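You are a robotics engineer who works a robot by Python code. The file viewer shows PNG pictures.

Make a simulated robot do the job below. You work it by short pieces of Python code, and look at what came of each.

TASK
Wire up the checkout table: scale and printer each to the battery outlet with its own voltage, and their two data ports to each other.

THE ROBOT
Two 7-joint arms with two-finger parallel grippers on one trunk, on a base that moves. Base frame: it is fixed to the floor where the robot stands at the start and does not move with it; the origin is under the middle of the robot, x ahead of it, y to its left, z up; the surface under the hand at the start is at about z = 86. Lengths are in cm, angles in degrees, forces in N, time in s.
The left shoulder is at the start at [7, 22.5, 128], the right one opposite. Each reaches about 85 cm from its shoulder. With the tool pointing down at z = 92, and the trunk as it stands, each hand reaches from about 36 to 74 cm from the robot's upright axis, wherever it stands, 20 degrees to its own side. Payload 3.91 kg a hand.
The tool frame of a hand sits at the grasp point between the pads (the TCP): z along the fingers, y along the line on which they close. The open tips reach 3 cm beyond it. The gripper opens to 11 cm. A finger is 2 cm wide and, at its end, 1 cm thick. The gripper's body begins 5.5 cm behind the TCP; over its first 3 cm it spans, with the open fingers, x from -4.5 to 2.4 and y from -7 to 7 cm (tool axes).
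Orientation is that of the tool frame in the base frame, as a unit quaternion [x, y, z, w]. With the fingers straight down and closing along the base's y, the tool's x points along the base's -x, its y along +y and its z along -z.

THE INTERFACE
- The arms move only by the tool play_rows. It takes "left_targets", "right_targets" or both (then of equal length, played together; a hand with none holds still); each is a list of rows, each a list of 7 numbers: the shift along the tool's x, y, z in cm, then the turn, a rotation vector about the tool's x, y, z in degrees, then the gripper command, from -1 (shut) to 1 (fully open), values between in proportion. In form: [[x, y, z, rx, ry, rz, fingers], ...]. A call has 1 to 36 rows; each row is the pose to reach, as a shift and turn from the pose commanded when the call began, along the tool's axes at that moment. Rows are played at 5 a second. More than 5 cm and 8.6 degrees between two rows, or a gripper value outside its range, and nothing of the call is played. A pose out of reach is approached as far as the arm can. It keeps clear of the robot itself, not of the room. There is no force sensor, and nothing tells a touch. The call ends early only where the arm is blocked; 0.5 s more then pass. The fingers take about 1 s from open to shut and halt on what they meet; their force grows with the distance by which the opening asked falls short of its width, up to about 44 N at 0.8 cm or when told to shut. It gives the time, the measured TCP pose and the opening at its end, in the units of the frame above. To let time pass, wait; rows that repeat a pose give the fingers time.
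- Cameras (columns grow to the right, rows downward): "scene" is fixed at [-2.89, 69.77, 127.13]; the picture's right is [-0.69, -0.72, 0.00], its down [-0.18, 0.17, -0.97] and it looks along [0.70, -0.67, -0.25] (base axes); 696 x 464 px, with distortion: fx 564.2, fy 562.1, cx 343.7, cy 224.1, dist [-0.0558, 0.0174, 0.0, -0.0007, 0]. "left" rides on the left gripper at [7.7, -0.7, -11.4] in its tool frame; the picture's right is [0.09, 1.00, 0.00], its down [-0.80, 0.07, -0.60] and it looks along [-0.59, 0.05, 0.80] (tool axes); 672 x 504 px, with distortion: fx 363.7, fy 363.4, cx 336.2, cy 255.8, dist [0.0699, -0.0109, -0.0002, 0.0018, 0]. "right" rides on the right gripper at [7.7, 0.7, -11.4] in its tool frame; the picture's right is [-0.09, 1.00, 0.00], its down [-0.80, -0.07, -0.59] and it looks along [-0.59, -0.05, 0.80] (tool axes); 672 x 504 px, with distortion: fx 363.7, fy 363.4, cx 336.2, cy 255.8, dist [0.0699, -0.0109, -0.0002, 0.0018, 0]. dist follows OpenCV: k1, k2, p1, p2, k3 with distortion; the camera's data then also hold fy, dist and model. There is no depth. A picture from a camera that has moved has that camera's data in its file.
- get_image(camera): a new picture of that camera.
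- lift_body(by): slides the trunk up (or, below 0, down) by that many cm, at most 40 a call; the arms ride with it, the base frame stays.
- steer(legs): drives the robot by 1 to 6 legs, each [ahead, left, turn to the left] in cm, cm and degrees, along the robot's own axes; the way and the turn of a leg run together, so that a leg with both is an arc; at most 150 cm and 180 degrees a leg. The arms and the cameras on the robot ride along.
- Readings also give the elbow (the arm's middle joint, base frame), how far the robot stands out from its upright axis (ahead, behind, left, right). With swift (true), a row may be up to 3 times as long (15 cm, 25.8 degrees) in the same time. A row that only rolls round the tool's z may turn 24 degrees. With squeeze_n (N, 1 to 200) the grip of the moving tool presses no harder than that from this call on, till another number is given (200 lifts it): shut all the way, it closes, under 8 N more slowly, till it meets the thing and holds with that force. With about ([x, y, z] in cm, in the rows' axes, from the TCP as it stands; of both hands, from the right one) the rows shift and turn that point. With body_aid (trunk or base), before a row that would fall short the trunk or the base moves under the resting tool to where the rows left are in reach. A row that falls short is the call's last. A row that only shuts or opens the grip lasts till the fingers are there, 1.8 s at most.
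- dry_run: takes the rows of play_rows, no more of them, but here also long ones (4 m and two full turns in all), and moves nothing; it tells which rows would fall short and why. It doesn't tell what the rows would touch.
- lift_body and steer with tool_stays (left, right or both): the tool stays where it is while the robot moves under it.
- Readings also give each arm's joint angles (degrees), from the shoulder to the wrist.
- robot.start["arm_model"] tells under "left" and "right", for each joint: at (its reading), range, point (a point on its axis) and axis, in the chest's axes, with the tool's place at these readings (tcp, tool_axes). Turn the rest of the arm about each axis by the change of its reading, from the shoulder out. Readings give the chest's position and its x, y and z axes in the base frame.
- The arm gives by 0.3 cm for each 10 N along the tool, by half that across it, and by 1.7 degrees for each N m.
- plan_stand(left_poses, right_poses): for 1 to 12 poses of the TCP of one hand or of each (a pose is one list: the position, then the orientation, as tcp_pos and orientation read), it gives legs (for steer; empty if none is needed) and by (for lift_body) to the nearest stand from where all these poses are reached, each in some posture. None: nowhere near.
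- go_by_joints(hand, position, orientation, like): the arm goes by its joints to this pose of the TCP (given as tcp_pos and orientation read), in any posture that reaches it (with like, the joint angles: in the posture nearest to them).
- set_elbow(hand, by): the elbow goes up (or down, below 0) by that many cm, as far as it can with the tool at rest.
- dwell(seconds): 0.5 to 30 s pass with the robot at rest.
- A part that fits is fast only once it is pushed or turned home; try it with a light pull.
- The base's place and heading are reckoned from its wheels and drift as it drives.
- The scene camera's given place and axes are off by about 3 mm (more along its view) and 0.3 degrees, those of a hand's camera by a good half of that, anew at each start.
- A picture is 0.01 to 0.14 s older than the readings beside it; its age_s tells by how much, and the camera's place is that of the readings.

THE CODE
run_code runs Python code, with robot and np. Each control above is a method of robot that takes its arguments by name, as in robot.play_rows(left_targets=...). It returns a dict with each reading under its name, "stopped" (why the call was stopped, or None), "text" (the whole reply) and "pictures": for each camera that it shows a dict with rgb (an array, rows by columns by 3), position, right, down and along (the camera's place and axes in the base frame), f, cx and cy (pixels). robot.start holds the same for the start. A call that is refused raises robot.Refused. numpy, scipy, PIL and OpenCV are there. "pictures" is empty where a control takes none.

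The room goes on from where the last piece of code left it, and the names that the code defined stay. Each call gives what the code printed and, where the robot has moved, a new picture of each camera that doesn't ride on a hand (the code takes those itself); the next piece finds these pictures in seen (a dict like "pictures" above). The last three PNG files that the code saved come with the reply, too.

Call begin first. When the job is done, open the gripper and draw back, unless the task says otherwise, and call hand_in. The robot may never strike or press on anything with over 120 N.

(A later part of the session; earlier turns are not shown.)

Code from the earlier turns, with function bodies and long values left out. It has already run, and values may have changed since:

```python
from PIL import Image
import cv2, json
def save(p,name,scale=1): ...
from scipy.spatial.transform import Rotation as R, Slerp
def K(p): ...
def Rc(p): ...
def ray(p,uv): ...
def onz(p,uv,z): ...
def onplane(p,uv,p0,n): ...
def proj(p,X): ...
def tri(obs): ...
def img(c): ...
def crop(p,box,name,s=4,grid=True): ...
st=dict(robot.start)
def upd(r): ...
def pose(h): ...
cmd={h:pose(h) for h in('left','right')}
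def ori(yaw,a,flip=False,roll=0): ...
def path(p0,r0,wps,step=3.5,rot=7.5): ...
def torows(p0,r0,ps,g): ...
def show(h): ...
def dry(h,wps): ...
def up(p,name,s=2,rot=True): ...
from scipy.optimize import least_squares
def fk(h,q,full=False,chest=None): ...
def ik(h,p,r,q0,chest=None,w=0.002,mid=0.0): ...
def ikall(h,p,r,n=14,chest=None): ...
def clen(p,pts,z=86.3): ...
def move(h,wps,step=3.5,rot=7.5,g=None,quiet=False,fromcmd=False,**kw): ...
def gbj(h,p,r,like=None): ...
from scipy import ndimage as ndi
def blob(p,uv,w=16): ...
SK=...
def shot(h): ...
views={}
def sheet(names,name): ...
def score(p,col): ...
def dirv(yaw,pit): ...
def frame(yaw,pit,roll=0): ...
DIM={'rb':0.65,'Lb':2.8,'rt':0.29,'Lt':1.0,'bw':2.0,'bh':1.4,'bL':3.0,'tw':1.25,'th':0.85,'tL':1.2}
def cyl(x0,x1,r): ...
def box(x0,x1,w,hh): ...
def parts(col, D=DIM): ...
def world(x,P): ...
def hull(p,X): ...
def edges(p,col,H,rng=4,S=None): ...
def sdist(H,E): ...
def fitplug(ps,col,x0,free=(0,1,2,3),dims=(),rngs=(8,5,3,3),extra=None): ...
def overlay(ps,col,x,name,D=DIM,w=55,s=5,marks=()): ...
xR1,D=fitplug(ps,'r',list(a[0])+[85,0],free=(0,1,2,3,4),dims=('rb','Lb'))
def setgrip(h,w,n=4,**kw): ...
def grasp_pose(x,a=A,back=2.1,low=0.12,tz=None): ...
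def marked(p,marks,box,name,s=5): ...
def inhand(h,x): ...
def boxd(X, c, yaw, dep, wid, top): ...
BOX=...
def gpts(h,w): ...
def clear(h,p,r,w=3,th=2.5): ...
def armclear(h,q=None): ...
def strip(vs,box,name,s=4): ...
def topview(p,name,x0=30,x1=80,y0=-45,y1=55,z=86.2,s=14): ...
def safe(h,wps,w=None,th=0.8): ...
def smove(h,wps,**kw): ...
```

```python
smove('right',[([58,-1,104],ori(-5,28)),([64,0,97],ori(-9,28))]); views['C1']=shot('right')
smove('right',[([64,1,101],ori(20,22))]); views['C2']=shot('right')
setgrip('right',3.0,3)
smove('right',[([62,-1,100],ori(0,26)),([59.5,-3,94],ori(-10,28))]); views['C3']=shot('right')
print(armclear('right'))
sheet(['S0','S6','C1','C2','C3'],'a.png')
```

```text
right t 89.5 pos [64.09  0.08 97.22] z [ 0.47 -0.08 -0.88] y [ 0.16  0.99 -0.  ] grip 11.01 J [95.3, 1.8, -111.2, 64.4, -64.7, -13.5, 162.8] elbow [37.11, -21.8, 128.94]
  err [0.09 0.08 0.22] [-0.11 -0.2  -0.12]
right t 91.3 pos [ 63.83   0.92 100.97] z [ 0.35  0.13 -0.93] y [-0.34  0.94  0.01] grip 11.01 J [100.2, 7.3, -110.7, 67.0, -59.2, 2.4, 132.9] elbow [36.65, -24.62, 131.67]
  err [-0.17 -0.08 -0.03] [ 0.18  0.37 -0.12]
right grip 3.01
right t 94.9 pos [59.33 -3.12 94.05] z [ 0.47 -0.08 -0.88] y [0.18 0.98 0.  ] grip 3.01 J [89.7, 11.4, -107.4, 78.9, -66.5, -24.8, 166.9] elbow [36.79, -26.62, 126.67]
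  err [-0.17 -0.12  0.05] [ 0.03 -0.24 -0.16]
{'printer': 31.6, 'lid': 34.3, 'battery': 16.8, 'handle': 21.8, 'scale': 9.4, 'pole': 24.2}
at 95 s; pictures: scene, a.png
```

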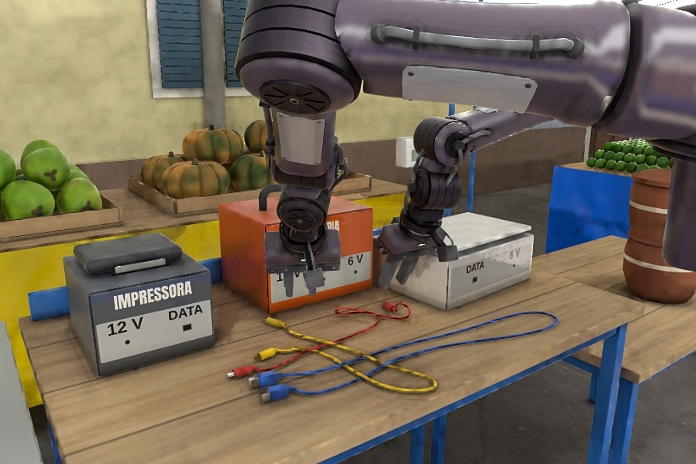

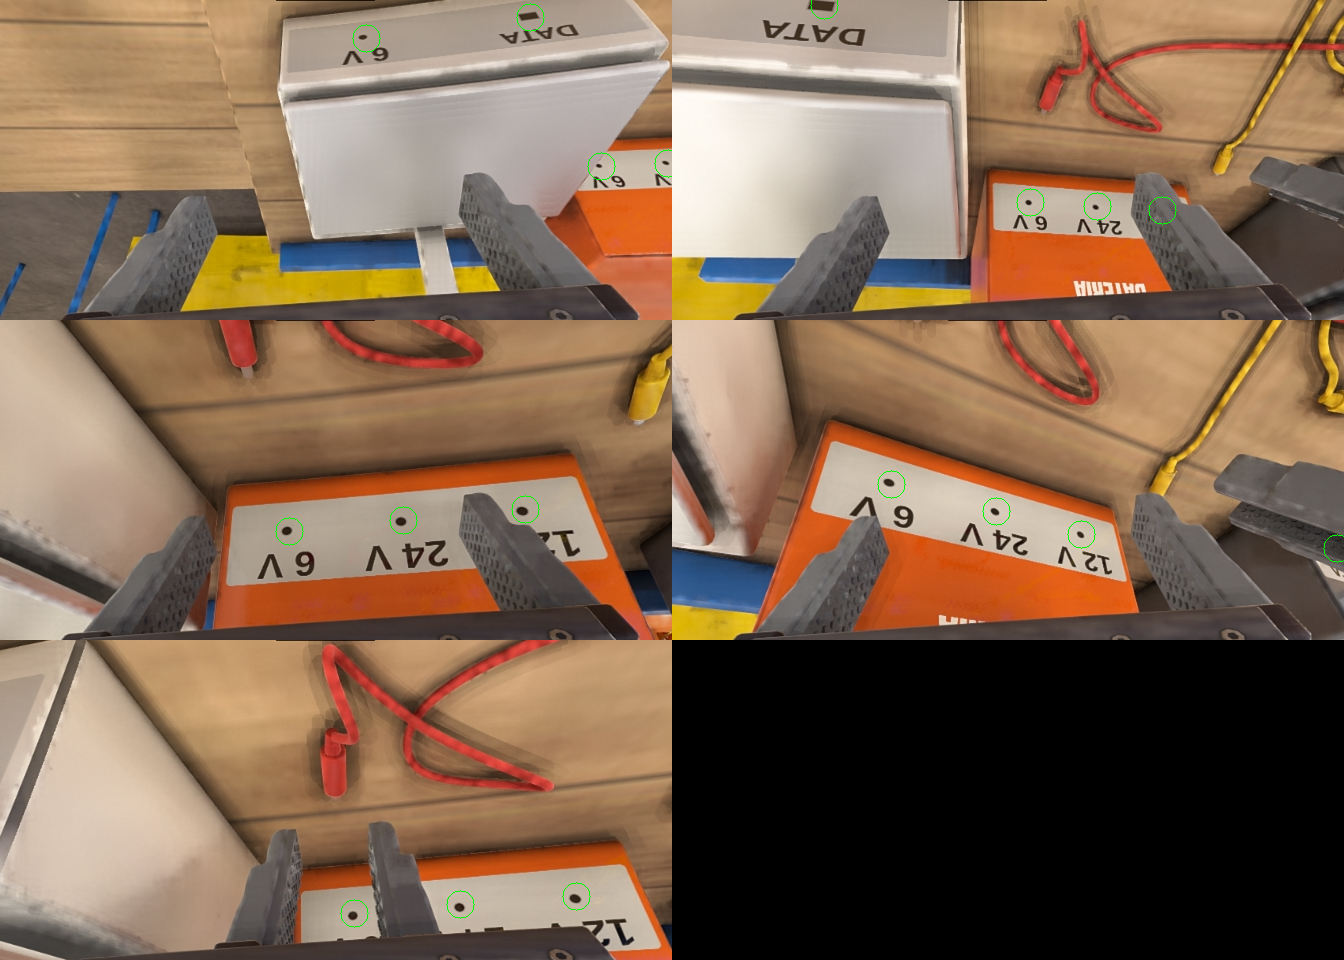

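```python
OBS={'p12':['P1','P3','P4','P5','Y1'],'pD':['P1','P2','P4','P5'],
 'b12':['B1','B2','r1b','B3','B4','B5','C1','C2','C3'],'b24':['B1','B2','r1b','B4','S6','C1','C2','C3'],'b6':['B2','r1b','B5','S6','C1','C2','C3'],
 'sD':['S0','S2','S3','S4','S5'],'s6':['S0','S1','S3','S4','S5']}
ob=[]
for k,ns in OBS.items():
    for n in ns:
        b=blob(views[n],proj(views[n],SK[k]),w=16 if k[1]=='D' else 11)
        if b: ob.append((k,n,b[0]))
def corr(p,c):
    q=dict(p); M=Rc(p); q['position']=np.array(p['position'])+M@c[:3]; M2=M@R.from_rotvec(np.radians(c[3:])).as_matrix()
    q['right'],q['down'],q['along']=M2.T; return q
keys=list(SK)
def res(v,prior=True):
    cs={'left':v[:6],'right':v[6:12]}; X=dict(zip(keys,v[12:].reshape(-1,3)))
    o=[proj(corr(views[n],cs[views[n]['hand']]),X[k])-u for k,n,u in ob]
    o=np.concatenate(o)/0.6
    return np.r_[o,v[:12]/np.tile([.17,.17,.17,.18,.18,.18],2)] if prior else o*0.6
s=least_squares(res,np.r_[np.zeros(12),np.ravel([SK[k] for k in keys])],loss='soft_l1')
sd=np.sqrt(np.diag(np.linalg.inv(s.jac.T@s.jac)))
print(s.x[:6],sd[:6]);print(s.x[6:12],sd[6:12])
for k,X,d in zip(keys,s.x[12:].reshape(-1,3),sd[12:].reshape(-1,3)): print(k,X,d)
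rr=res(s.x,False).reshape(-1,2); print('rms',rr.std())
for (k,n,u),e in zip(ob,rr): print(k,n,e,end=' | ')
```

```text
[ 0.06 -0.   -0.15 -0.19  0.03 -0.11] [0.08 0.12 0.09 0.21 0.14 0.1 ]
[-0.   -0.07 -0.04 -0.07  0.53  0.  ] [0.09 0.12 0.08 0.11 0.18 0.1 ]
p12 [72.31 41.29 90.44] [0.06 0.07 0.12]
pD [70.92 32.37 90.5 ] [0.09 0.07 0.13]
b12 [73.53 10.16 90.52] [0.06 0.07 0.12]
b24 [72.39  2.77 90.52] [0.08 0.07 0.12]
b6 [71.36 -4.62 90.46] [0.08 0.06 0.13]
sD [ 52.29 -17.98  90.57] [0.07 0.07 0.13]
s6 [ 51.47 -30.86  90.56] [0.05 0.06 0.13]
rms 0.7337443884075627
p12 P1 [-0.1  -0.83] | p12 P3 [-0.13  0.1 ] | p12 P4 [0.1  0.47] | p12 P5 [ 0.43 -0.07] | p12 Y1 [-0.11  0.09] | pD P1 [-0.07 -0.28] | pD P2 [-0.4  -0.17] | pD P4 [0.13 0.66] | pD P5 [0.45 0.08] | b12 B1 [-0.26 -1.41] | b12 B2 [-0.09 -0.2 ] | b12 r1b [-0.06  0.07] | b12 B3 [-0.22 -0.35] | b12 B4 [1.19 1.97] | b12 B5 [-0.35  1.23] | b12 C1 [ 1.3  -0.03] | b12 C2 [0.3  0.83] | b12 C3 [-0.45 -1.  ] | b24 B1 [-1.33 -1.39] | b24 B2 [-0.28 -0.17] | b24 r1b [0.22 0.1 ] | b24 B4 [0.81 1.63] | b24 S6 [0.4  0.11] | b24 C1 [0.28 0.13] | b24 C2 [0.25 0.73] | b24 C3 [-0.4  -1.11] | b6 B2 [ 0.09 -0.18] | b6 r1b [ 0.67 -0.18] | b6 B5 [-0.11  0.56] | b6 S6 [0.38 0.03] | b6 C1 [-0.55  0.17] | b6 C2 [0.04 0.74] | b6 C3 [-0.58 -1.52] | sD S0 [-0.    0.18] | sD S2 [-1.25  0.15] | sD S3 [ 0.41 -0.72] | sD S4 [ 0.34 -0.37] | sD S5 [-0.21  2.54] | s6 S0 [ 0.59 -0.05] | s6 S1 [-0.07  0.12] | s6 S3 [ 0.02 -0.54] | s6 S4 [-0.07 -0.65] | s6 S5 [-0.38  2.73] |
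at 95 s; pictures: none, as the robot has not moved
```

```python
CC={'left':s.x[:6].copy(),'right':s.x[6:12].copy()}
for k,X in zip(keys,s.x[12:].reshape(-1,3)): SK[k]=X.copy()
TZ=86.0
def shot(h,wait=False):
    if wait: upd(robot.dwell(seconds=0.5))
    p=img(h); p=corr(p,CC[h]); p['tcp']=pose(h); p['hand']=h; return p
def meas(h='right',k='b24'):
    v=shot(h); b=blob(v,proj(v,SK[k]),11); p,r=pose(h)
    print('t',st['t'],'pos',p,'cmd err',p-cmd[h][0],'rot err',np.degrees((r*cmd[h][1].inv()).as_rotvec()),'blob',b[0],'res',b[0]-proj(v,SK[k]))
meas()
for i in range(2): upd(robot.dwell(seconds=0.7)); meas()
for d in [(0,0,-0.2),(0,0,-0.2),(0,0.2,0),(0,0.2,0),(0.2,0,0),(0.2,0,0),(0,0,0.1),(0,-0.1,0)]:
    p,r=cmd['right']; move('right',[(p+d,r)],fromcmd=True,quiet=True); print(d); meas(); upd(robot.dwell(seconds=0.5)); meas()
```

```text
t 94.9 pos [59.33 -3.12 94.05] cmd err [-0.17 -0.12  0.05] rot err [ 0.03 -0.24 -0.16] blob [459.   266.97] res [0.4  1.11]
t 95.6 pos [59.34 -3.04 94.03] cmd err [-0.16 -0.04  0.03] rot err [-0.21 -0.11 -0.1 ] blob [457.92 265.93] res [-1.31 -1.23]
t 96.3 pos [59.34 -3.04 94.03] cmd err [-0.16 -0.04  0.03] rot err [-0.1  -0.12 -0.08] blob [457.83 265.94] res [-1.2  -1.24]
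(0, 0, -0.2)
t 96.9 pos [59.44 -3.05 93.89] cmd err [-0.06 -0.05  0.09] rot err [-0.2   0.   -0.11] blob [458.7  268.88] res [-1.25 -0.32]
t 97.4 pos [59.43 -3.06 93.89] cmd err [-0.07 -0.06  0.09] rot err [-0.09 -0.01 -0.08] blob [458.88 269.06] res [-1.13 -0.15]
(0, 0, -0.2)
t 98.0 pos [59.43 -2.91 93.53] cmd err [-0.07  0.09 -0.07] rot err [-0.09 -0.01 -0.08] blob [458.2 271.8] res [ 1.18 -0.3 ]
t 98.5 pos [59.43 -2.96 93.55] cmd err [-0.07  0.04 -0.05] rot err [-0.1  -0.12 -0.08] blob [458.69 271.63] res [ 1.23 -0.18]
(0, 0.2, 0)
t 98.9 pos [59.69 -2.92 93.67] cmd err [ 0.19 -0.12  0.07] rot err [-0.21 -0.11 -0.1 ] blob [456.75 271.12] res [-1.39  0.32]
t 99.4 pos [59.67 -2.91 93.66] cmd err [ 0.17 -0.11  0.06] rot err [-0.09 -0.01 -0.08] blob [456.31 271.51] res [-1.58  0.33]
(0, 0.2, 0)
t 99.9 pos [59.36 -2.62 93.66] cmd err [-0.14 -0.02  0.06] rot err [-0.2   0.   -0.11] blob [452.25 271.98] res [-0.82 -1.71]
t 100.4 pos [59.37 -2.64 93.65] cmd err [-0.13 -0.04  0.05] rot err [-0.09 -0.01 -0.08] blob [452.59 271.99] res [-0.86 -1.61]
(0.2, 0, 0)
t 101.1 pos [59.52 -2.56 93.62] cmd err [-0.18  0.04  0.02] rot err [-0.21 -0.11 -0.1 ] blob [451.56 269.44] res [-0.15 -3.58]
t 101.6 pos [59.65 -2.6  93.55] cmd err [-0.05 -0.   -0.05] rot err [-0.21 -0.11 -0.1 ] blob [453.24 271.89] res [0.34 1.11]
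(0.2, 0, 0)
t 102.0 pos [59.92 -2.74 93.58] cmd err [ 0.02 -0.14 -0.02] rot err [-0.11 -0.23 -0.07] blob [453.54 270.04] res [ 1.3  -0.36]
t 102.5 pos [59.88 -2.72 93.58] cmd err [-0.02 -0.12 -0.02] rot err [-0.1  -0.12 -0.08] blob [452.92 270.55] res [ 1.14 -0.25]
(0, 0, 0.1)
t 103.0 pos [59.64 -2.67 93.7 ] cmd err [-0.26 -0.07  0.  ] rot err [-0.1  -0.12 -0.08] blob [451.17 269.38] res [-0.67 -0.53]
t 103.5 pos [59.65 -2.67 93.7 ] cmd err [-0.25 -0.07  0.  ] rot err [-0.11 -0.23 -0.07] blob [451.18 269.26] res [-0.76 -0.56]
(0, -0.1, 0)
t 104.0 pos [59.84 -2.7  93.77] cmd err [-0.06 -0.    0.07] rot err [-0.1  -0.12 -0.08] blob [454.03 268.98] res [-1.02 -0.68]
t 104.5 pos [59.85 -2.69 93.78] cmd err [-0.05  0.01  0.08] rot err [-0.11 -0.23 -0.07] blob [453.92 268.69] res [-1.08 -0.67]
at 105 s; pictures: scene
```

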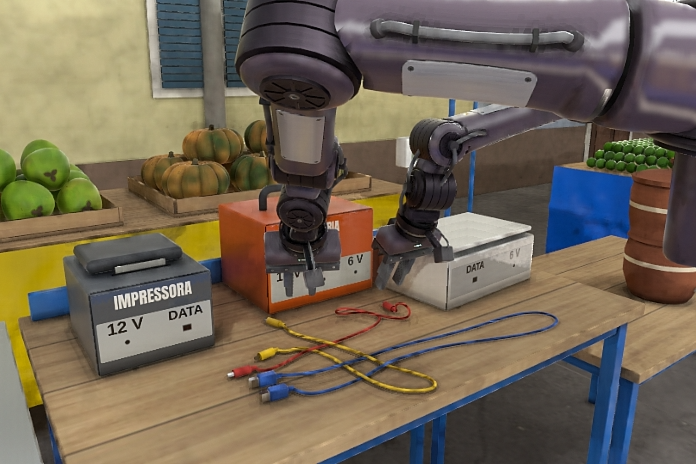

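```python
def score(p,col):
    a=p['rgb'].astype(float)
    if col=='r': return a[...,0]-1.2*a[...,1]
    if col=='y': return (a[...,0]+a[...,1])/2-1.45*a[...,2]
    if col=='b': return a[...,2]-0.75*a[...,0]
def relief(col,D=DIM):
    L=D['bL'] if col=='b' else D['Lb']
    return np.vstack([cyl(-L,-L,0.42),cyl(-L-1.1,-L-1.1,0.32)])
def edges(p,col,H,rng=4,S=None,excl=()):
    S=score(p,col) if S is None else S; pts=[]
    Hc=np.vstack([H,H[:1]]); d=np.r_[0,np.cumsum(np.linalg.norm(np.diff(Hc,axis=0),axis=1))]
    for s in np.arange(0,d[-1],1.5):
        i=min(np.searchsorted(d,s,'right')-1,len(H)-1); t=(Hc[i+1]-Hc[i])/(d[i+1]-d[i]+1e-9); c=Hc[i]+t*(s-d[i]); n=np.array([t[1],-t[0]])
        if any(sdist(E,c[None])[0]<2 for E in excl): continue
        ss=np.arange(-rng-1,rng+1.01,0.25); q=c+ss[:,None]*n
        if q.min()<2 or q[:,0].max()>S.shape[1]-2: continue
        v=ndi.map_coordinates(S,[q[:,1],q[:,0]],order=1); g=v[:-8]-v[8:]; j=np.argmax(g)
        if g[j]>18 and 0<j<len(g)-1 and v[-1]<0.5*v[:j+2].max():
            w=np.clip(g-0.6*g[j],0,None)*(np.abs(np.arange(len(g))-j)<7); pts.append(c+n*(ss[4:-4]@w/w.sum()))
    return np.array(pts).reshape(-1,2)
def fitplug(ps,col,x0,free=(0,1,2,3),dims=(),rngs=(7,4,2.5,2),extra=None,excl=None,quiet=False):
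    x=np.array(list(x0)+[0]*(6-len(x0)),float); D=dict(DIM); free=list(free); Ss=[score(p,col) for p in ps]
    def unpack(v):
        y=x.copy(); y[free]=v[:len(free)]; d=dict(D); d.update(zip(dims,v[len(free):])); return y,d
    for rng in rngs:
        Es=[edges(p,col,hull(p,world(x,parts(col,D)[0])),rng,S,[hull(p,world(x,relief(col,D))),hull(p,world(x,parts(col,D)[1]))][:2 if p.get('side') else 1]+([] if excl is None else excl[i])) for i,(p,S) in enumerate(zip(ps,Ss))]
        def f(v):
            y,d=unpack(v); X=world(y,parts(col,d)[0]); o=[sdist(hull(p,X),E) for p,E in zip(ps,Es) if len(E)]
            if extra: o.append(extra(y))
            return np.concatenate(o)
        s=least_squares(f,np.r_[x[free],[D[k] for k in dims]],loss='soft_l1',f_scale=0.5,x_scale='jac')
        x,D=unpack(s.x)
    for p,E in zip(ps,Es): p['E']=E
    if not quiet: print('fit',x,{k:round(float(D[k]),3) for k in dims},'n',[len(E) for E in Es],'med',np.median(np.abs(s.fun)).round(2))
    return x,D
def overlay(ps,col,x,name,D=DIM,w=55,s=5,marks=(),c0=-0.9):
    ims=[]
    for p in ps:
        c=proj(p,world(x,np.array([[c0,0,0]]))); M=np.array([[s,0,-(c[0]-w)*s],[0,s,-(c[1]-w)*s]])
        a=cv2.warpAffine(p['rgb'],M,(2*w*s,2*w*s),flags=cv2.INTER_CUBIC)
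        for P in parts(col,D):
            H=hull(p,world(x,P))*s+M[:,2]; cv2.polylines(a,[(H*16).astype(np.int32)],True,(0,255,0),1,cv2.LINE_AA,4)
        for e in p.get('E',[]):
            u=e*s+M[:,2]; cv2.circle(a,(int(u[0]+.5),int(u[1]+.5)),1,(255,255,255),-1)
        for X in marks:
            u=proj(p,X)*s+M[:,2]; cv2.drawMarker(a,(int(u[0]+.5),int(u[1]+.5)),(0,255,255),cv2.MARKER_CROSS,14,1)
        ims.append(a)
    n=min(3,len(ims))
    while len(ims)%n: ims.append(ims[0]*0)
    Image.fromarray(np.vstack([np.hstack(ims[i:i+n]) for i in range(0,len(ims),n)])).save(name)
def anchor(p,ks,w=11):
    # shift the camera a little so that the listed sockets project on their blobs
    bs=[(k,blob(p,proj(p,SK[k]),16 if k[1]=='D' else w)) for k in ks]; bs=[(k,b[0]) for k,b in bs if b]
    f=lambda c: np.r_[np.concatenate([proj(corr(p,c),SK[k])-u for k,u in bs])/0.25,c/np.array([.1,.1,.1,.1,.1,.1])]
    c=least_squares(f,np.zeros(6)).x; print('anchor',[(k,u-proj(p,SK[k])) for k,u in bs]); return corr(p,c)
for n in views:
    if 'cal' not in views[n]: views[n]=corr(views[n],CC[views[n]['hand']]); views[n]['cal']=1
ps=[anchor(views[n],[k for k in OBS if n in OBS[k]]) for n in['P1','P2','P3','P4','P5']]
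_,D=fitplug(ps,'r',xR1,free=(0,1,2,3,4),dims=('rb','Lb'))
ps=[anchor(views[n],[k for k in OBS if n in OBS[k]]) for n in['r1b','B3','B4','B5','C3']]
vr=anchor(shot('right'),['b6','b24','b12']); ps.append(vr)
a=onz(vr,(333,150),86.6); print(a)
xR1,D=fitplug(ps,'r',[62,-3.7,86.6,-10],free=(0,1,2,3,4),dims=('rb','Lb'))
overlay(ps,'r',xR1,'a.png',D)
```

```text
anchor [('p12', array([0.1 , 0.83])), ('pD', array([0.07, 0.28]))]
anchor [('pD', array([0.4 , 0.17]))]
anchor [('p12', array([ 0.13, -0.1 ]))]
anchor [('p12', array([-0.1 , -0.47])), ('pD', array([-0.13, -0.66]))]
anchor [('p12', array([-0.43,  0.07])), ('pD', array([-0.45, -0.08]))]
fit [65.58 31.57 86.54 84.76 -1.65  0.  ] {'rb': 0.597, 'Lb': 2.523} n [76, 94, 88, 64, 88] med 0.15
anchor [('b12', array([ 0.06, -0.07])), ('b24', array([-0.22, -0.1 ])), ('b6', array([-0.67,  0.18]))]
anchor [('b12', array([0.22, 0.35]))]
anchor [('b12', array([-1.19, -1.97])), ('b24', array([-0.81, -1.63]))]
anchor [('b12', array([ 0.35, -1.23])), ('b6', array([ 0.11, -0.56]))]
anchor [('b12', array([0.45, 1.  ])), ('b24', array([0.4 , 1.11])), ('b6', array([0.58, 1.52]))]
anchor [('b6', array([-0.9 , -0.37])), ('b24', array([-1.08, -0.66])), ('b12', array([-1.23, -0.49]))]
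[62.8  -3.18 86.6 ]
fit [ 62.4   -3.49  86.62 -12.13  -0.05   0.  ] {'rb': 0.594, 'Lb': 2.527} n [65, 110, 70, 78, 77, 79] med 0.29
at 105 s; pictures: a.png
```

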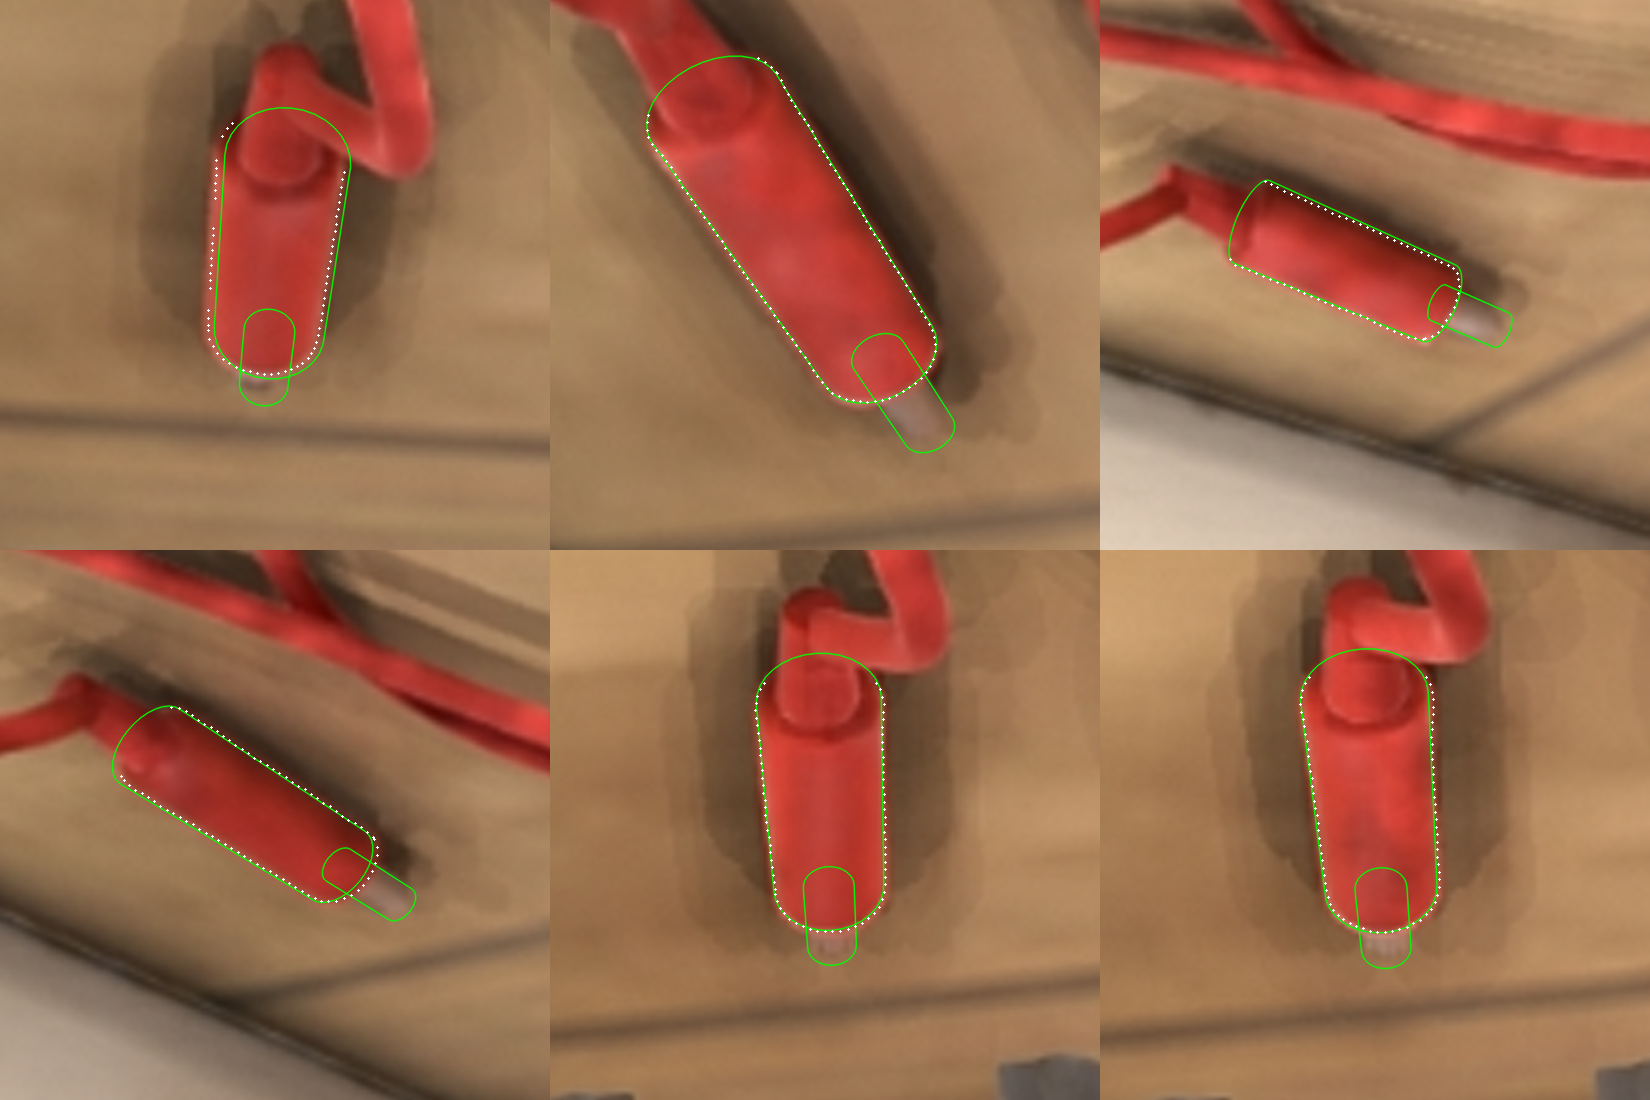

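```python
DIM.update(rb=0.597,Lb=2.52)
_move=move
def move(h,wps,**kw):
    kw.setdefault('fromcmd',True); return _move(h,wps,**kw)
def face(a,b):
    d=SK[a]-SK[b]; return np.degrees(np.arctan2(-d[0],d[1]))
HD={'p':face('p12','pD'),'b':face('b12','b6'),'s':face('sD','s6')}; print(HD)
off=np.array([-0.1,-0.04,0.03])  # mean of reading minus my command
cmd['right']=(cmd['right'][0]+off,cmd['right'][1])
x=xR1.copy(); x[3]=-10.5
gp,gr=grasp_pose(x,back=2.15,low=0.1); print(gp,clear('right',gp,gr))
smove('right',[(gp+[0,0,1.5],gr)],step=1.2)
move('right',[(gp,gr)],step=0.4)
v1=shot('right',True); l1=shot('left')
setgrip('right',0,5)
v2=shot('right'); l2=shot('left')
overlay([v1,v2,l2],'r',xR1,'a.png')
```

```text
{'p': np.float64(-8.898125377486933), 'b': np.float64(-8.362119998373098), 's': np.float64(-3.681588416269077)}
[59.77 -3.   89.22] {'body-scale': 1.4}
right t 105.5 pos [59.75 -3.08 90.68] z [ 0.46 -0.09 -0.88] y [ 0.19  0.98 -0.  ] grip 3.01 J [82.5, 10.7, -104.1, 73.3, -64.3, -29.7, 161.1] elbow [36.5, -26.12, 123.54]
  err [-0.02 -0.08 -0.04] [-0.16  0.11 -0.19]
right t 106.6 pos [59.91 -3.01 89.12] z [ 0.46 -0.09 -0.88] y [ 0.18  0.98 -0.  ] grip 3.01 J [78.9, 10.9, -101.5, 71.5, -63.4, -32.7, 157.8] elbow [36.23, -26.1, 121.72]
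  err [ 0.14 -0.01 -0.1 ] [-0.19  0.11 -0.08]
right grip 1.07
at 109 s; pictures: scene, a.png
```

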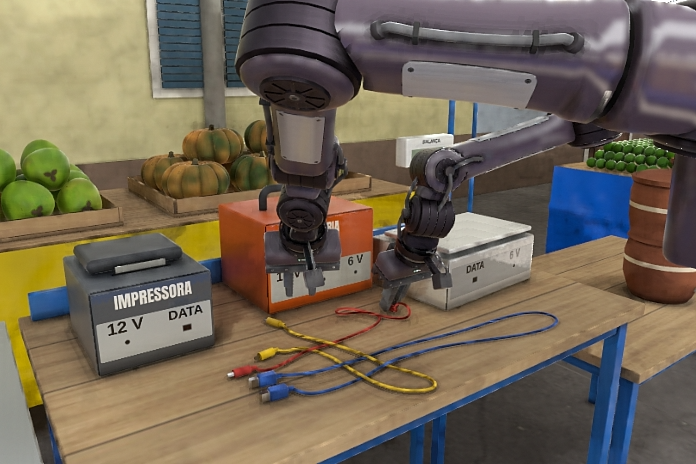

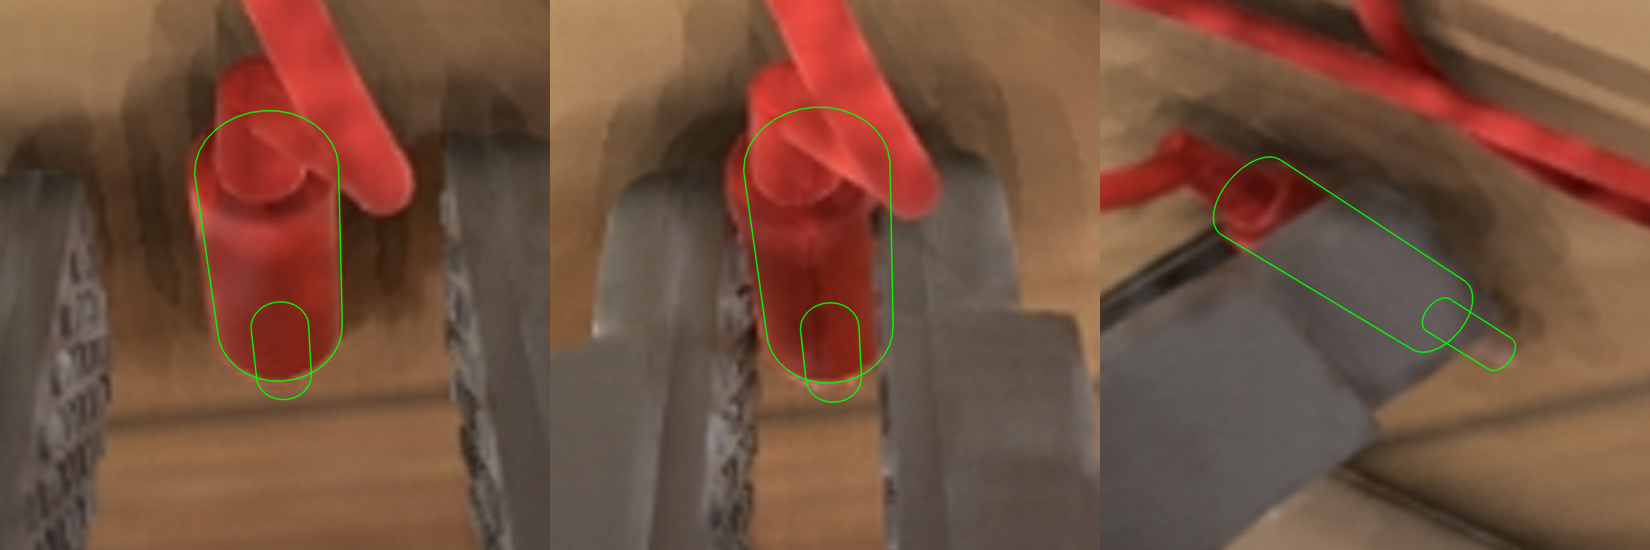

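```python
def set_inhand(h,x,zero_y=True):
    tp,tr=cmd[h]; p=tr.inv().apply(x[:3]-tp); r=tr.inv()*R.from_matrix(frame(*x[3:6]))
    if zero_y:
        p[1]=0; ax=r.as_matrix()[:,0].copy(); ax[1]=0; ax/=np.linalg.norm(ax); y=np.array([0,1.,0]); r=R.from_matrix(np.array([ax,y,np.cross(ax,y)]).T)
    IH[h]=(p,r); print('in hand',p,'tilt',np.degrees(np.arctan2(r.as_matrix()[2,0],-r.as_matrix()[0,0])).round(1))
IH={}
def plugx(h,P=None):
    tp,tr=cmd[h] if P is None else P; p,r=IH[h]; e=(tr*r).as_euler('ZYX',degrees=True); return np.r_[tp+tr.apply(p),e[0],-e[1],e[2]]
def tcp_for(h,pos,yaw,pit=0,roll=0):
    p,r=IH[h]; tr=R.from_matrix(frame(yaw,pit,roll))*r.inv(); return np.array(pos)-tr.apply(p),tr
def at(h,k,gap,dy=0,dz=0,roll=0):
    # gap: distance of the body's front face from the panel
    hd=HD[k[0]]; return tcp_for(h,SK[k]-dirv(hd,0)*gap+dirv(hd+90,0)*dy+[0,0,dz],hd,0,roll)
x=xR1.copy(); x[4]=0; set_inhand('right',x)
P=at('right','b6',2.9); print(P[0],clear('right',*P,w=1.2),clear('right',*at('right','b6',0),w=2.5))
p0,r0=cmd['right']
smove('right',[(p0+[0.5,0,3],r0),P],step=1.5)
cmd['left']=pose('left')
PL=(np.array([64.5,9,96.5]),ori(-85,50)); print(clear('left',*PL))
dry('left',[PL])
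```

```text
in hand [-1.14  0.    3.55] tilt 28.0
[65.84 -3.81 93.06] {'body-scale': 1.4} {'body-battery': 1.2, 'body-scale': 1.1}
right t 110.5 pos [65.98 -3.8  93.14] z [ 0.47 -0.07 -0.88] y [ 0.15  0.99 -0.01] grip 1.07 J [82.2, 8.2, -98.5, 59.4, -62.6, -26.3, 146.2] elbow [36.56, -24.84, 123.44]
  err [0.14 0.01 0.08] [-0.4  -0.07 -0.01]
{}
every row is in reach
at 111 s; pictures: scene
```

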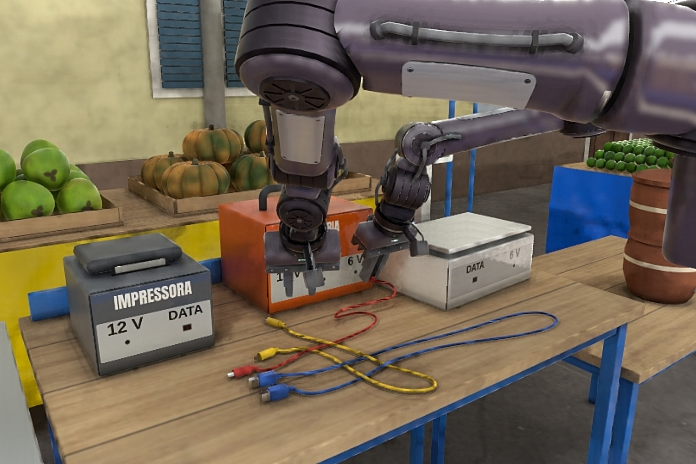

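```python
smove('left',[PL],step=2,rot=6); print(armclear('left'))
vl=shot('left',True); vr=shot('right')
x=plugx('right'); print(x)
crop(vl,(0,0,672,330),'b.png',2)
overlay([vl,vr],'r',x,'a.png',w=60,s=6,marks=[SK['b6']],c0=0.3)
```

```text
left t 113.3 pos [64.6   8.8  96.55] z [ 0.07 -0.76 -0.64] y [1.   0.09 0.  ] grip 2.59 J [90.4, 28.6, -124.3, 61.1, -11.4, 46.1, 68.7] elbow [33.83, 35.63, 127.16]
  err [ 0.1  -0.2   0.05] [ 0.11 -0.18  0.36]
{'printer': 7.2, 'lid': 8.8, 'battery': 9.4, 'handle': 15.6, 'scale': 29.3, 'pole': 36.3}
[68.49 -4.2  90.46 -8.36 -0.    0.  ]
at 114 s; pictures: scene, b.png, a.png
```

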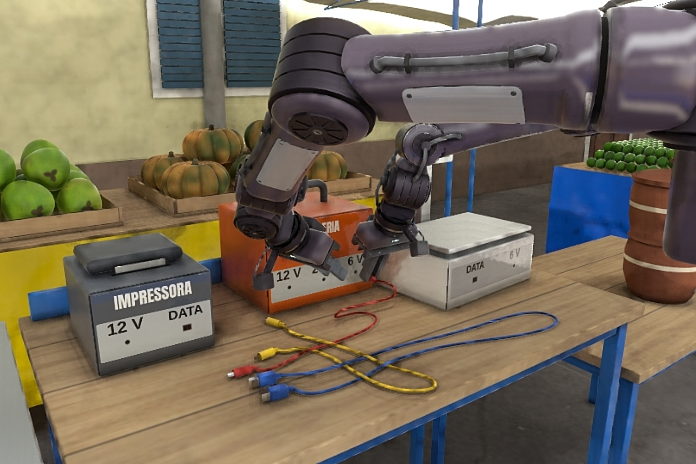

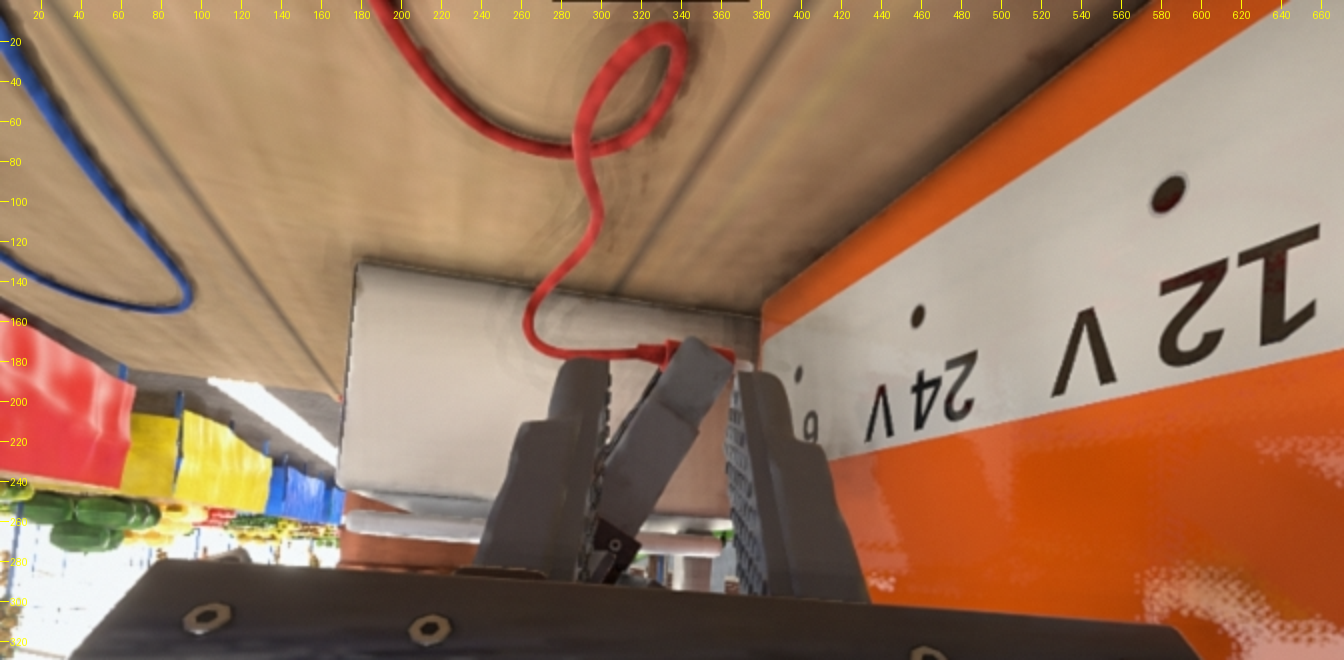

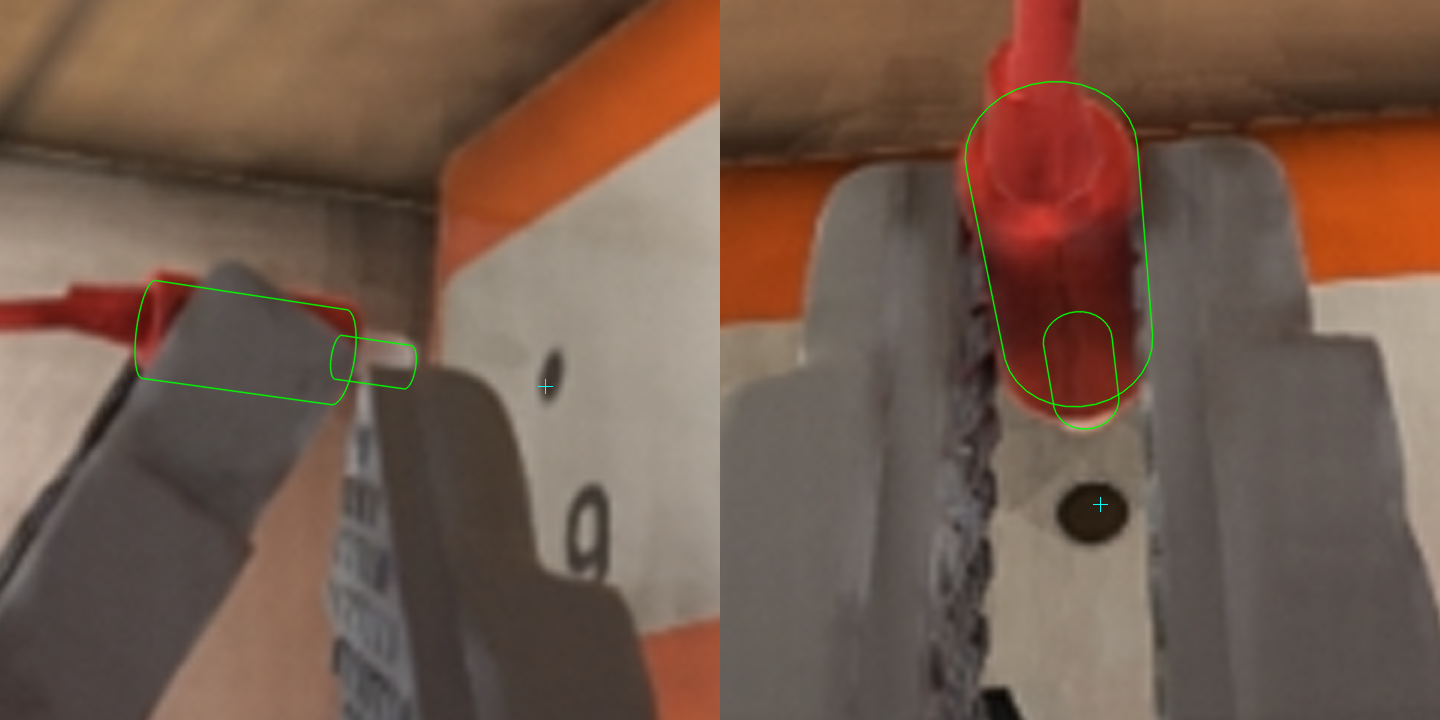

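```python
setgrip('left',8,4)
def fingers(h,P,w):
    tp,tr=P; return [tp+tr.apply([[x,s*y,z] for x in(-1,1) for y in(w/2+0.1,w/2+1.0) for z in(-5,3)]) for s in(-1,1)]
def measure(h,k,col,obs=None,ksh=None,kso=None,name='a.png',free=(0,1,2,3,4),w=60,prior=True):
    hd=HD[k[0]]; x0=plugx(h); ps=[];ex=[]
    v=shot(h,True); v=anchor(v,[k] if ksh is None else ksh,w=9) if ksh!=[] else v; ps.append(v); ex.append([])
    if obs:
        o=shot(obs); o=anchor(o,[k] if kso is None else kso,w=9); o['side']=1; ps.append(o)
        F=fingers(h,cmd[h],st[h+'_grip_width']); F=min(F,key=lambda f:np.linalg.norm(f.mean(0)-o['position'])); ex.append([hull(o,F)])
    pr=(lambda y:np.r_[(y[3]-x0[3])/0.5,(y[4]-x0[4])/1.0,(y[5]-x0[5])/0.5]) if prior else None
    x,_=fitplug(ps,col,x0,free=free,excl=ex,rngs=(4,2.5,2),extra=pr)
    overlay(ps,col,x,name,w=w,s=6,marks=[SK[k]],c0=0.3)
    tip=world(x,np.array([[DIM['tL' if col=='b' else 'Lt'],0,0]]))[0]-SK[k]
    e=np.array([tip@dirv(hd,0),tip@dirv(hd+90,0),tip[2]]); print('tip along,left,up',e.round(3),'yaw err %.1f pitch %.1f roll %.1f'%(x[3]-hd,x[4],x[5]))
    return x,e
x,e=measure('right','b6','r','left',kso=['b6','b24'])
```

```text
left grip 7.96
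anchor [('b6', array([-1.49,  1.44]))]
anchor [('b6', array([0.18, 0.38])), ('b24', array([ 1.94, -0.82]))]
fit [68.42 -4.16 90.56 -8.48  0.38  0.  ] {} n [75, 10] med 0.35
tip along,left,up [-2.02  0.03  0.1 ] yaw err -0.1 pitch 0.4 roll 0.0
at 116 s; pictures: scene, a.png
```

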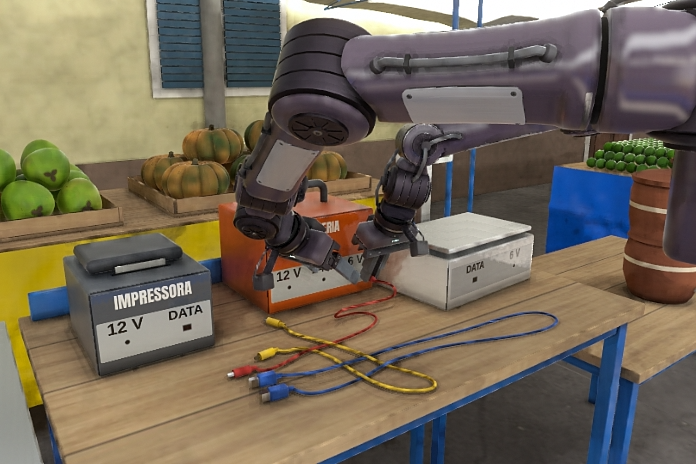

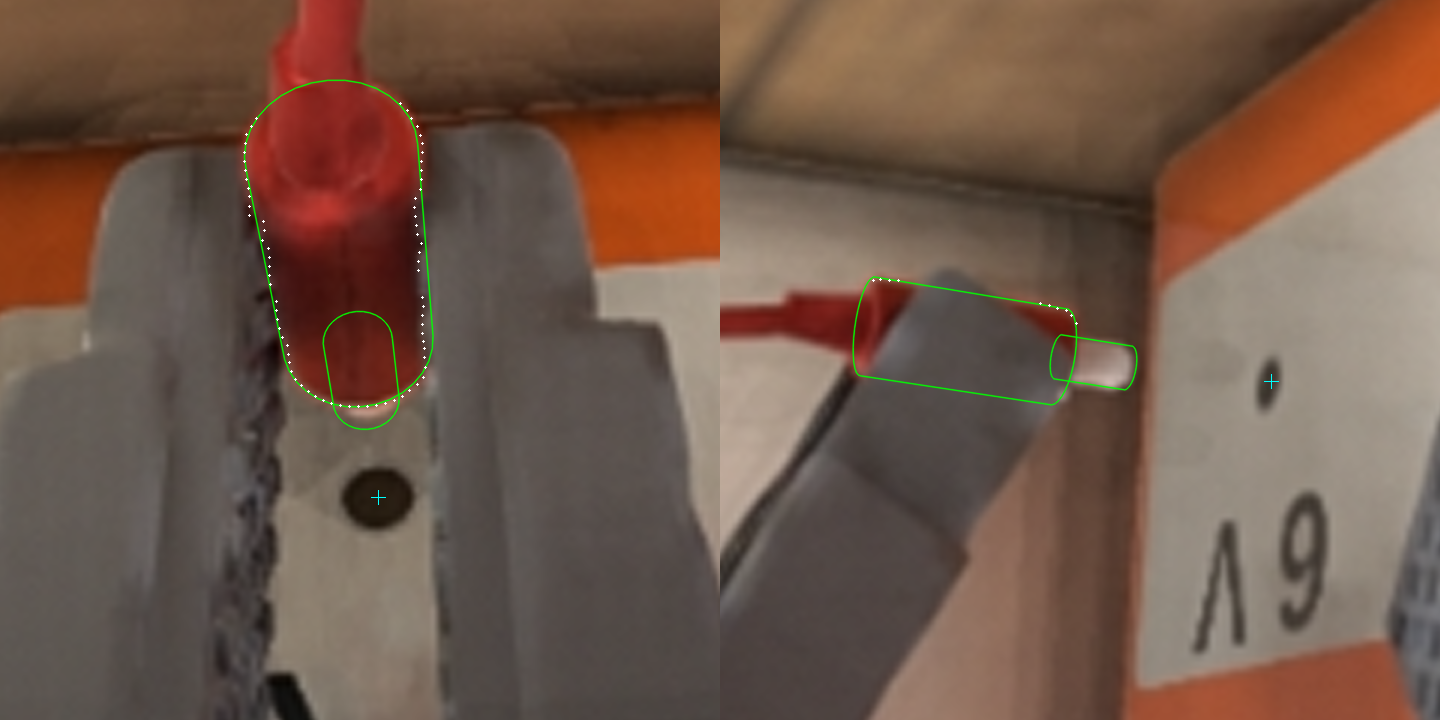

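```python
set_inhand('right',x,zero_y=False)
move('right',[at('right','b6',0.95+0.9)],step=0.4)
x,e=measure('right','b6','r','left',kso=['b6','b24'])
```

```text
in hand [-1.13  0.03  3.43] tilt 27.6
right t 117.0 pos [66.94 -3.97 93.15] z [ 0.46 -0.07 -0.88] y [ 0.15  0.99 -0.  ] grip 1.07 J [81.7, 6.9, -98.6, 55.2, -61.2, -24.6, 143.5] elbow [36.72, -24.3, 123.59]
  err [-0.02  0.04  0.18] [-0.05 -0.23 -0.27]
anchor [('b6', array([-0.31, -0.11]))]
anchor [('b6', array([0.31, 0.13])), ('b24', array([ 2.12, -0.86]))]
fit [69.55 -4.31 90.43 -8.49 -0.45  0.  ] {} n [70, 10] med 0.46
tip along,left,up [-0.88  0.04 -0.04] yaw err -0.1 pitch -0.4 roll 0.0
at 118 s; pictures: scene, a.png
```

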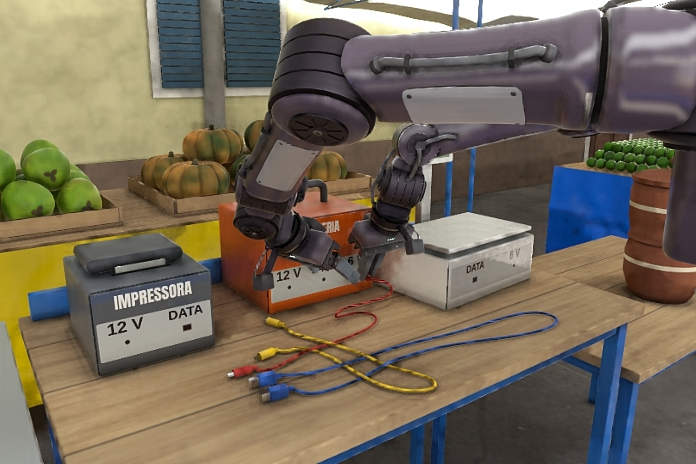

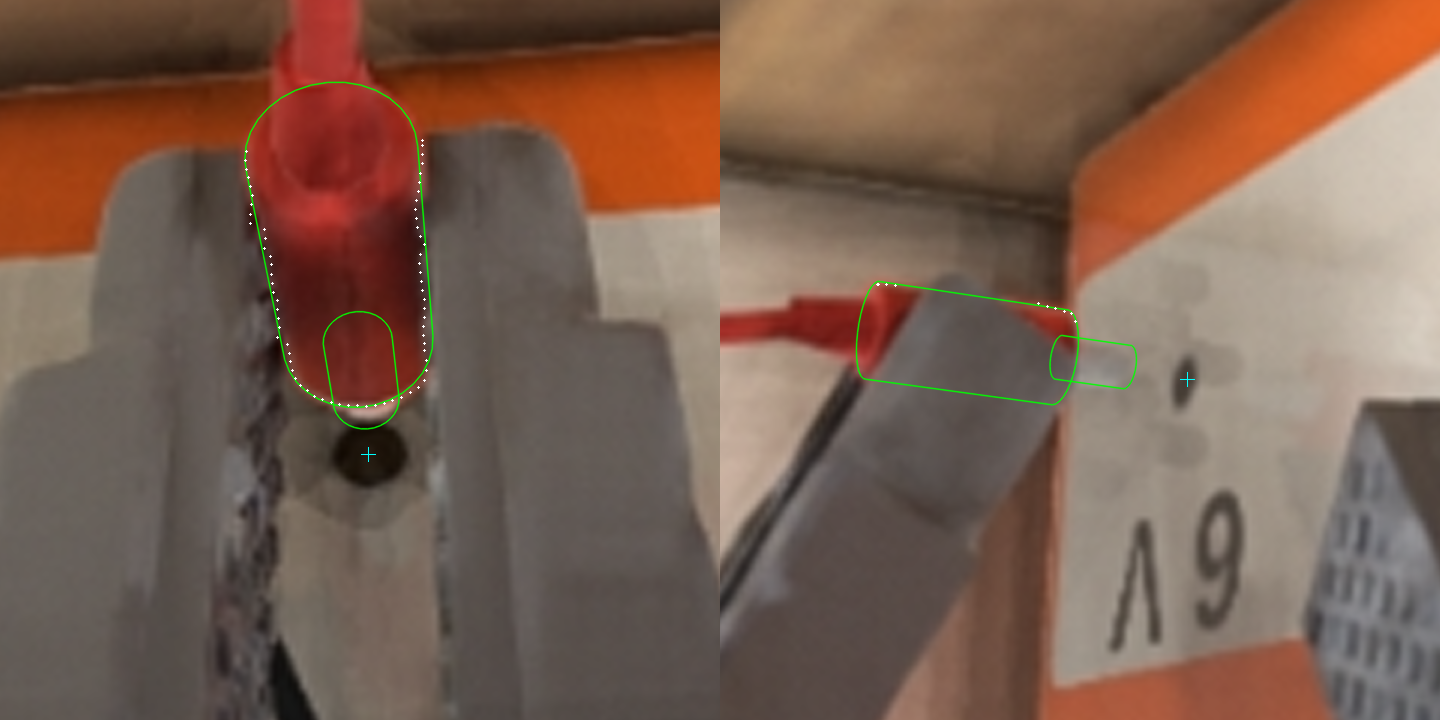

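```python
def push(h,k,gaps,obs,dy=0,dz=0,kref=None,name='a.png',w=36,s=6):
    vs=[];hs=[]
    for g in gaps:
        move(h,[at(h,k,g,dy,dz)],step=0.15,quiet=True); v=shot(h,True); o=shot(obs) if obs else v
        e=pose(h)[0]-cmd[h][0]; hd=HD[k[0]]
        print('gap',g,'lag along,left,up',np.array([e@dirv(hd,0),e@dirv(hd+90,0),e[2]]),'grip',st[h+'_grip_width'],'ref',blob(o,proj(o,SK[kref]),11)[0] if kref else '')
        if not vs: c=proj(o,SK[k]-dirv(hd,0)*1.0).round()
        vs.append(np.array(crop(o,(c[0]-w,c[1]-w,c[0]+w,c[1]+w),name,s))); hs.append(np.array(crop(v,(336-w,205-w,336+w,205+w),name,s)))
    Image.fromarray(np.vstack([np.hstack(vs),np.hstack(hs)])).save(name)
push('right','b6',[1.0,0.6,0.3,0.0],'left',dy=-0.03,dz=0.02,kref='b24')
```

```text
gap 1.0 lag along,left,up [ 0.15 -0.02 -0.09] grip 1.07 ref [459.35 158.17]
gap 0.6 lag along,left,up [-0.01 -0.03  0.06] grip 1.07 ref [459.96 157.91]
gap 0.3 lag along,left,up [-0.16 -0.11  0.12] grip 1.07 ref [459.82 157.15]
gap 0.0 lag along,left,up [-0.45  0.03  0.02] grip 1.07 ref [460.54 156.78]
at 123 s; pictures: scene, a.png
```

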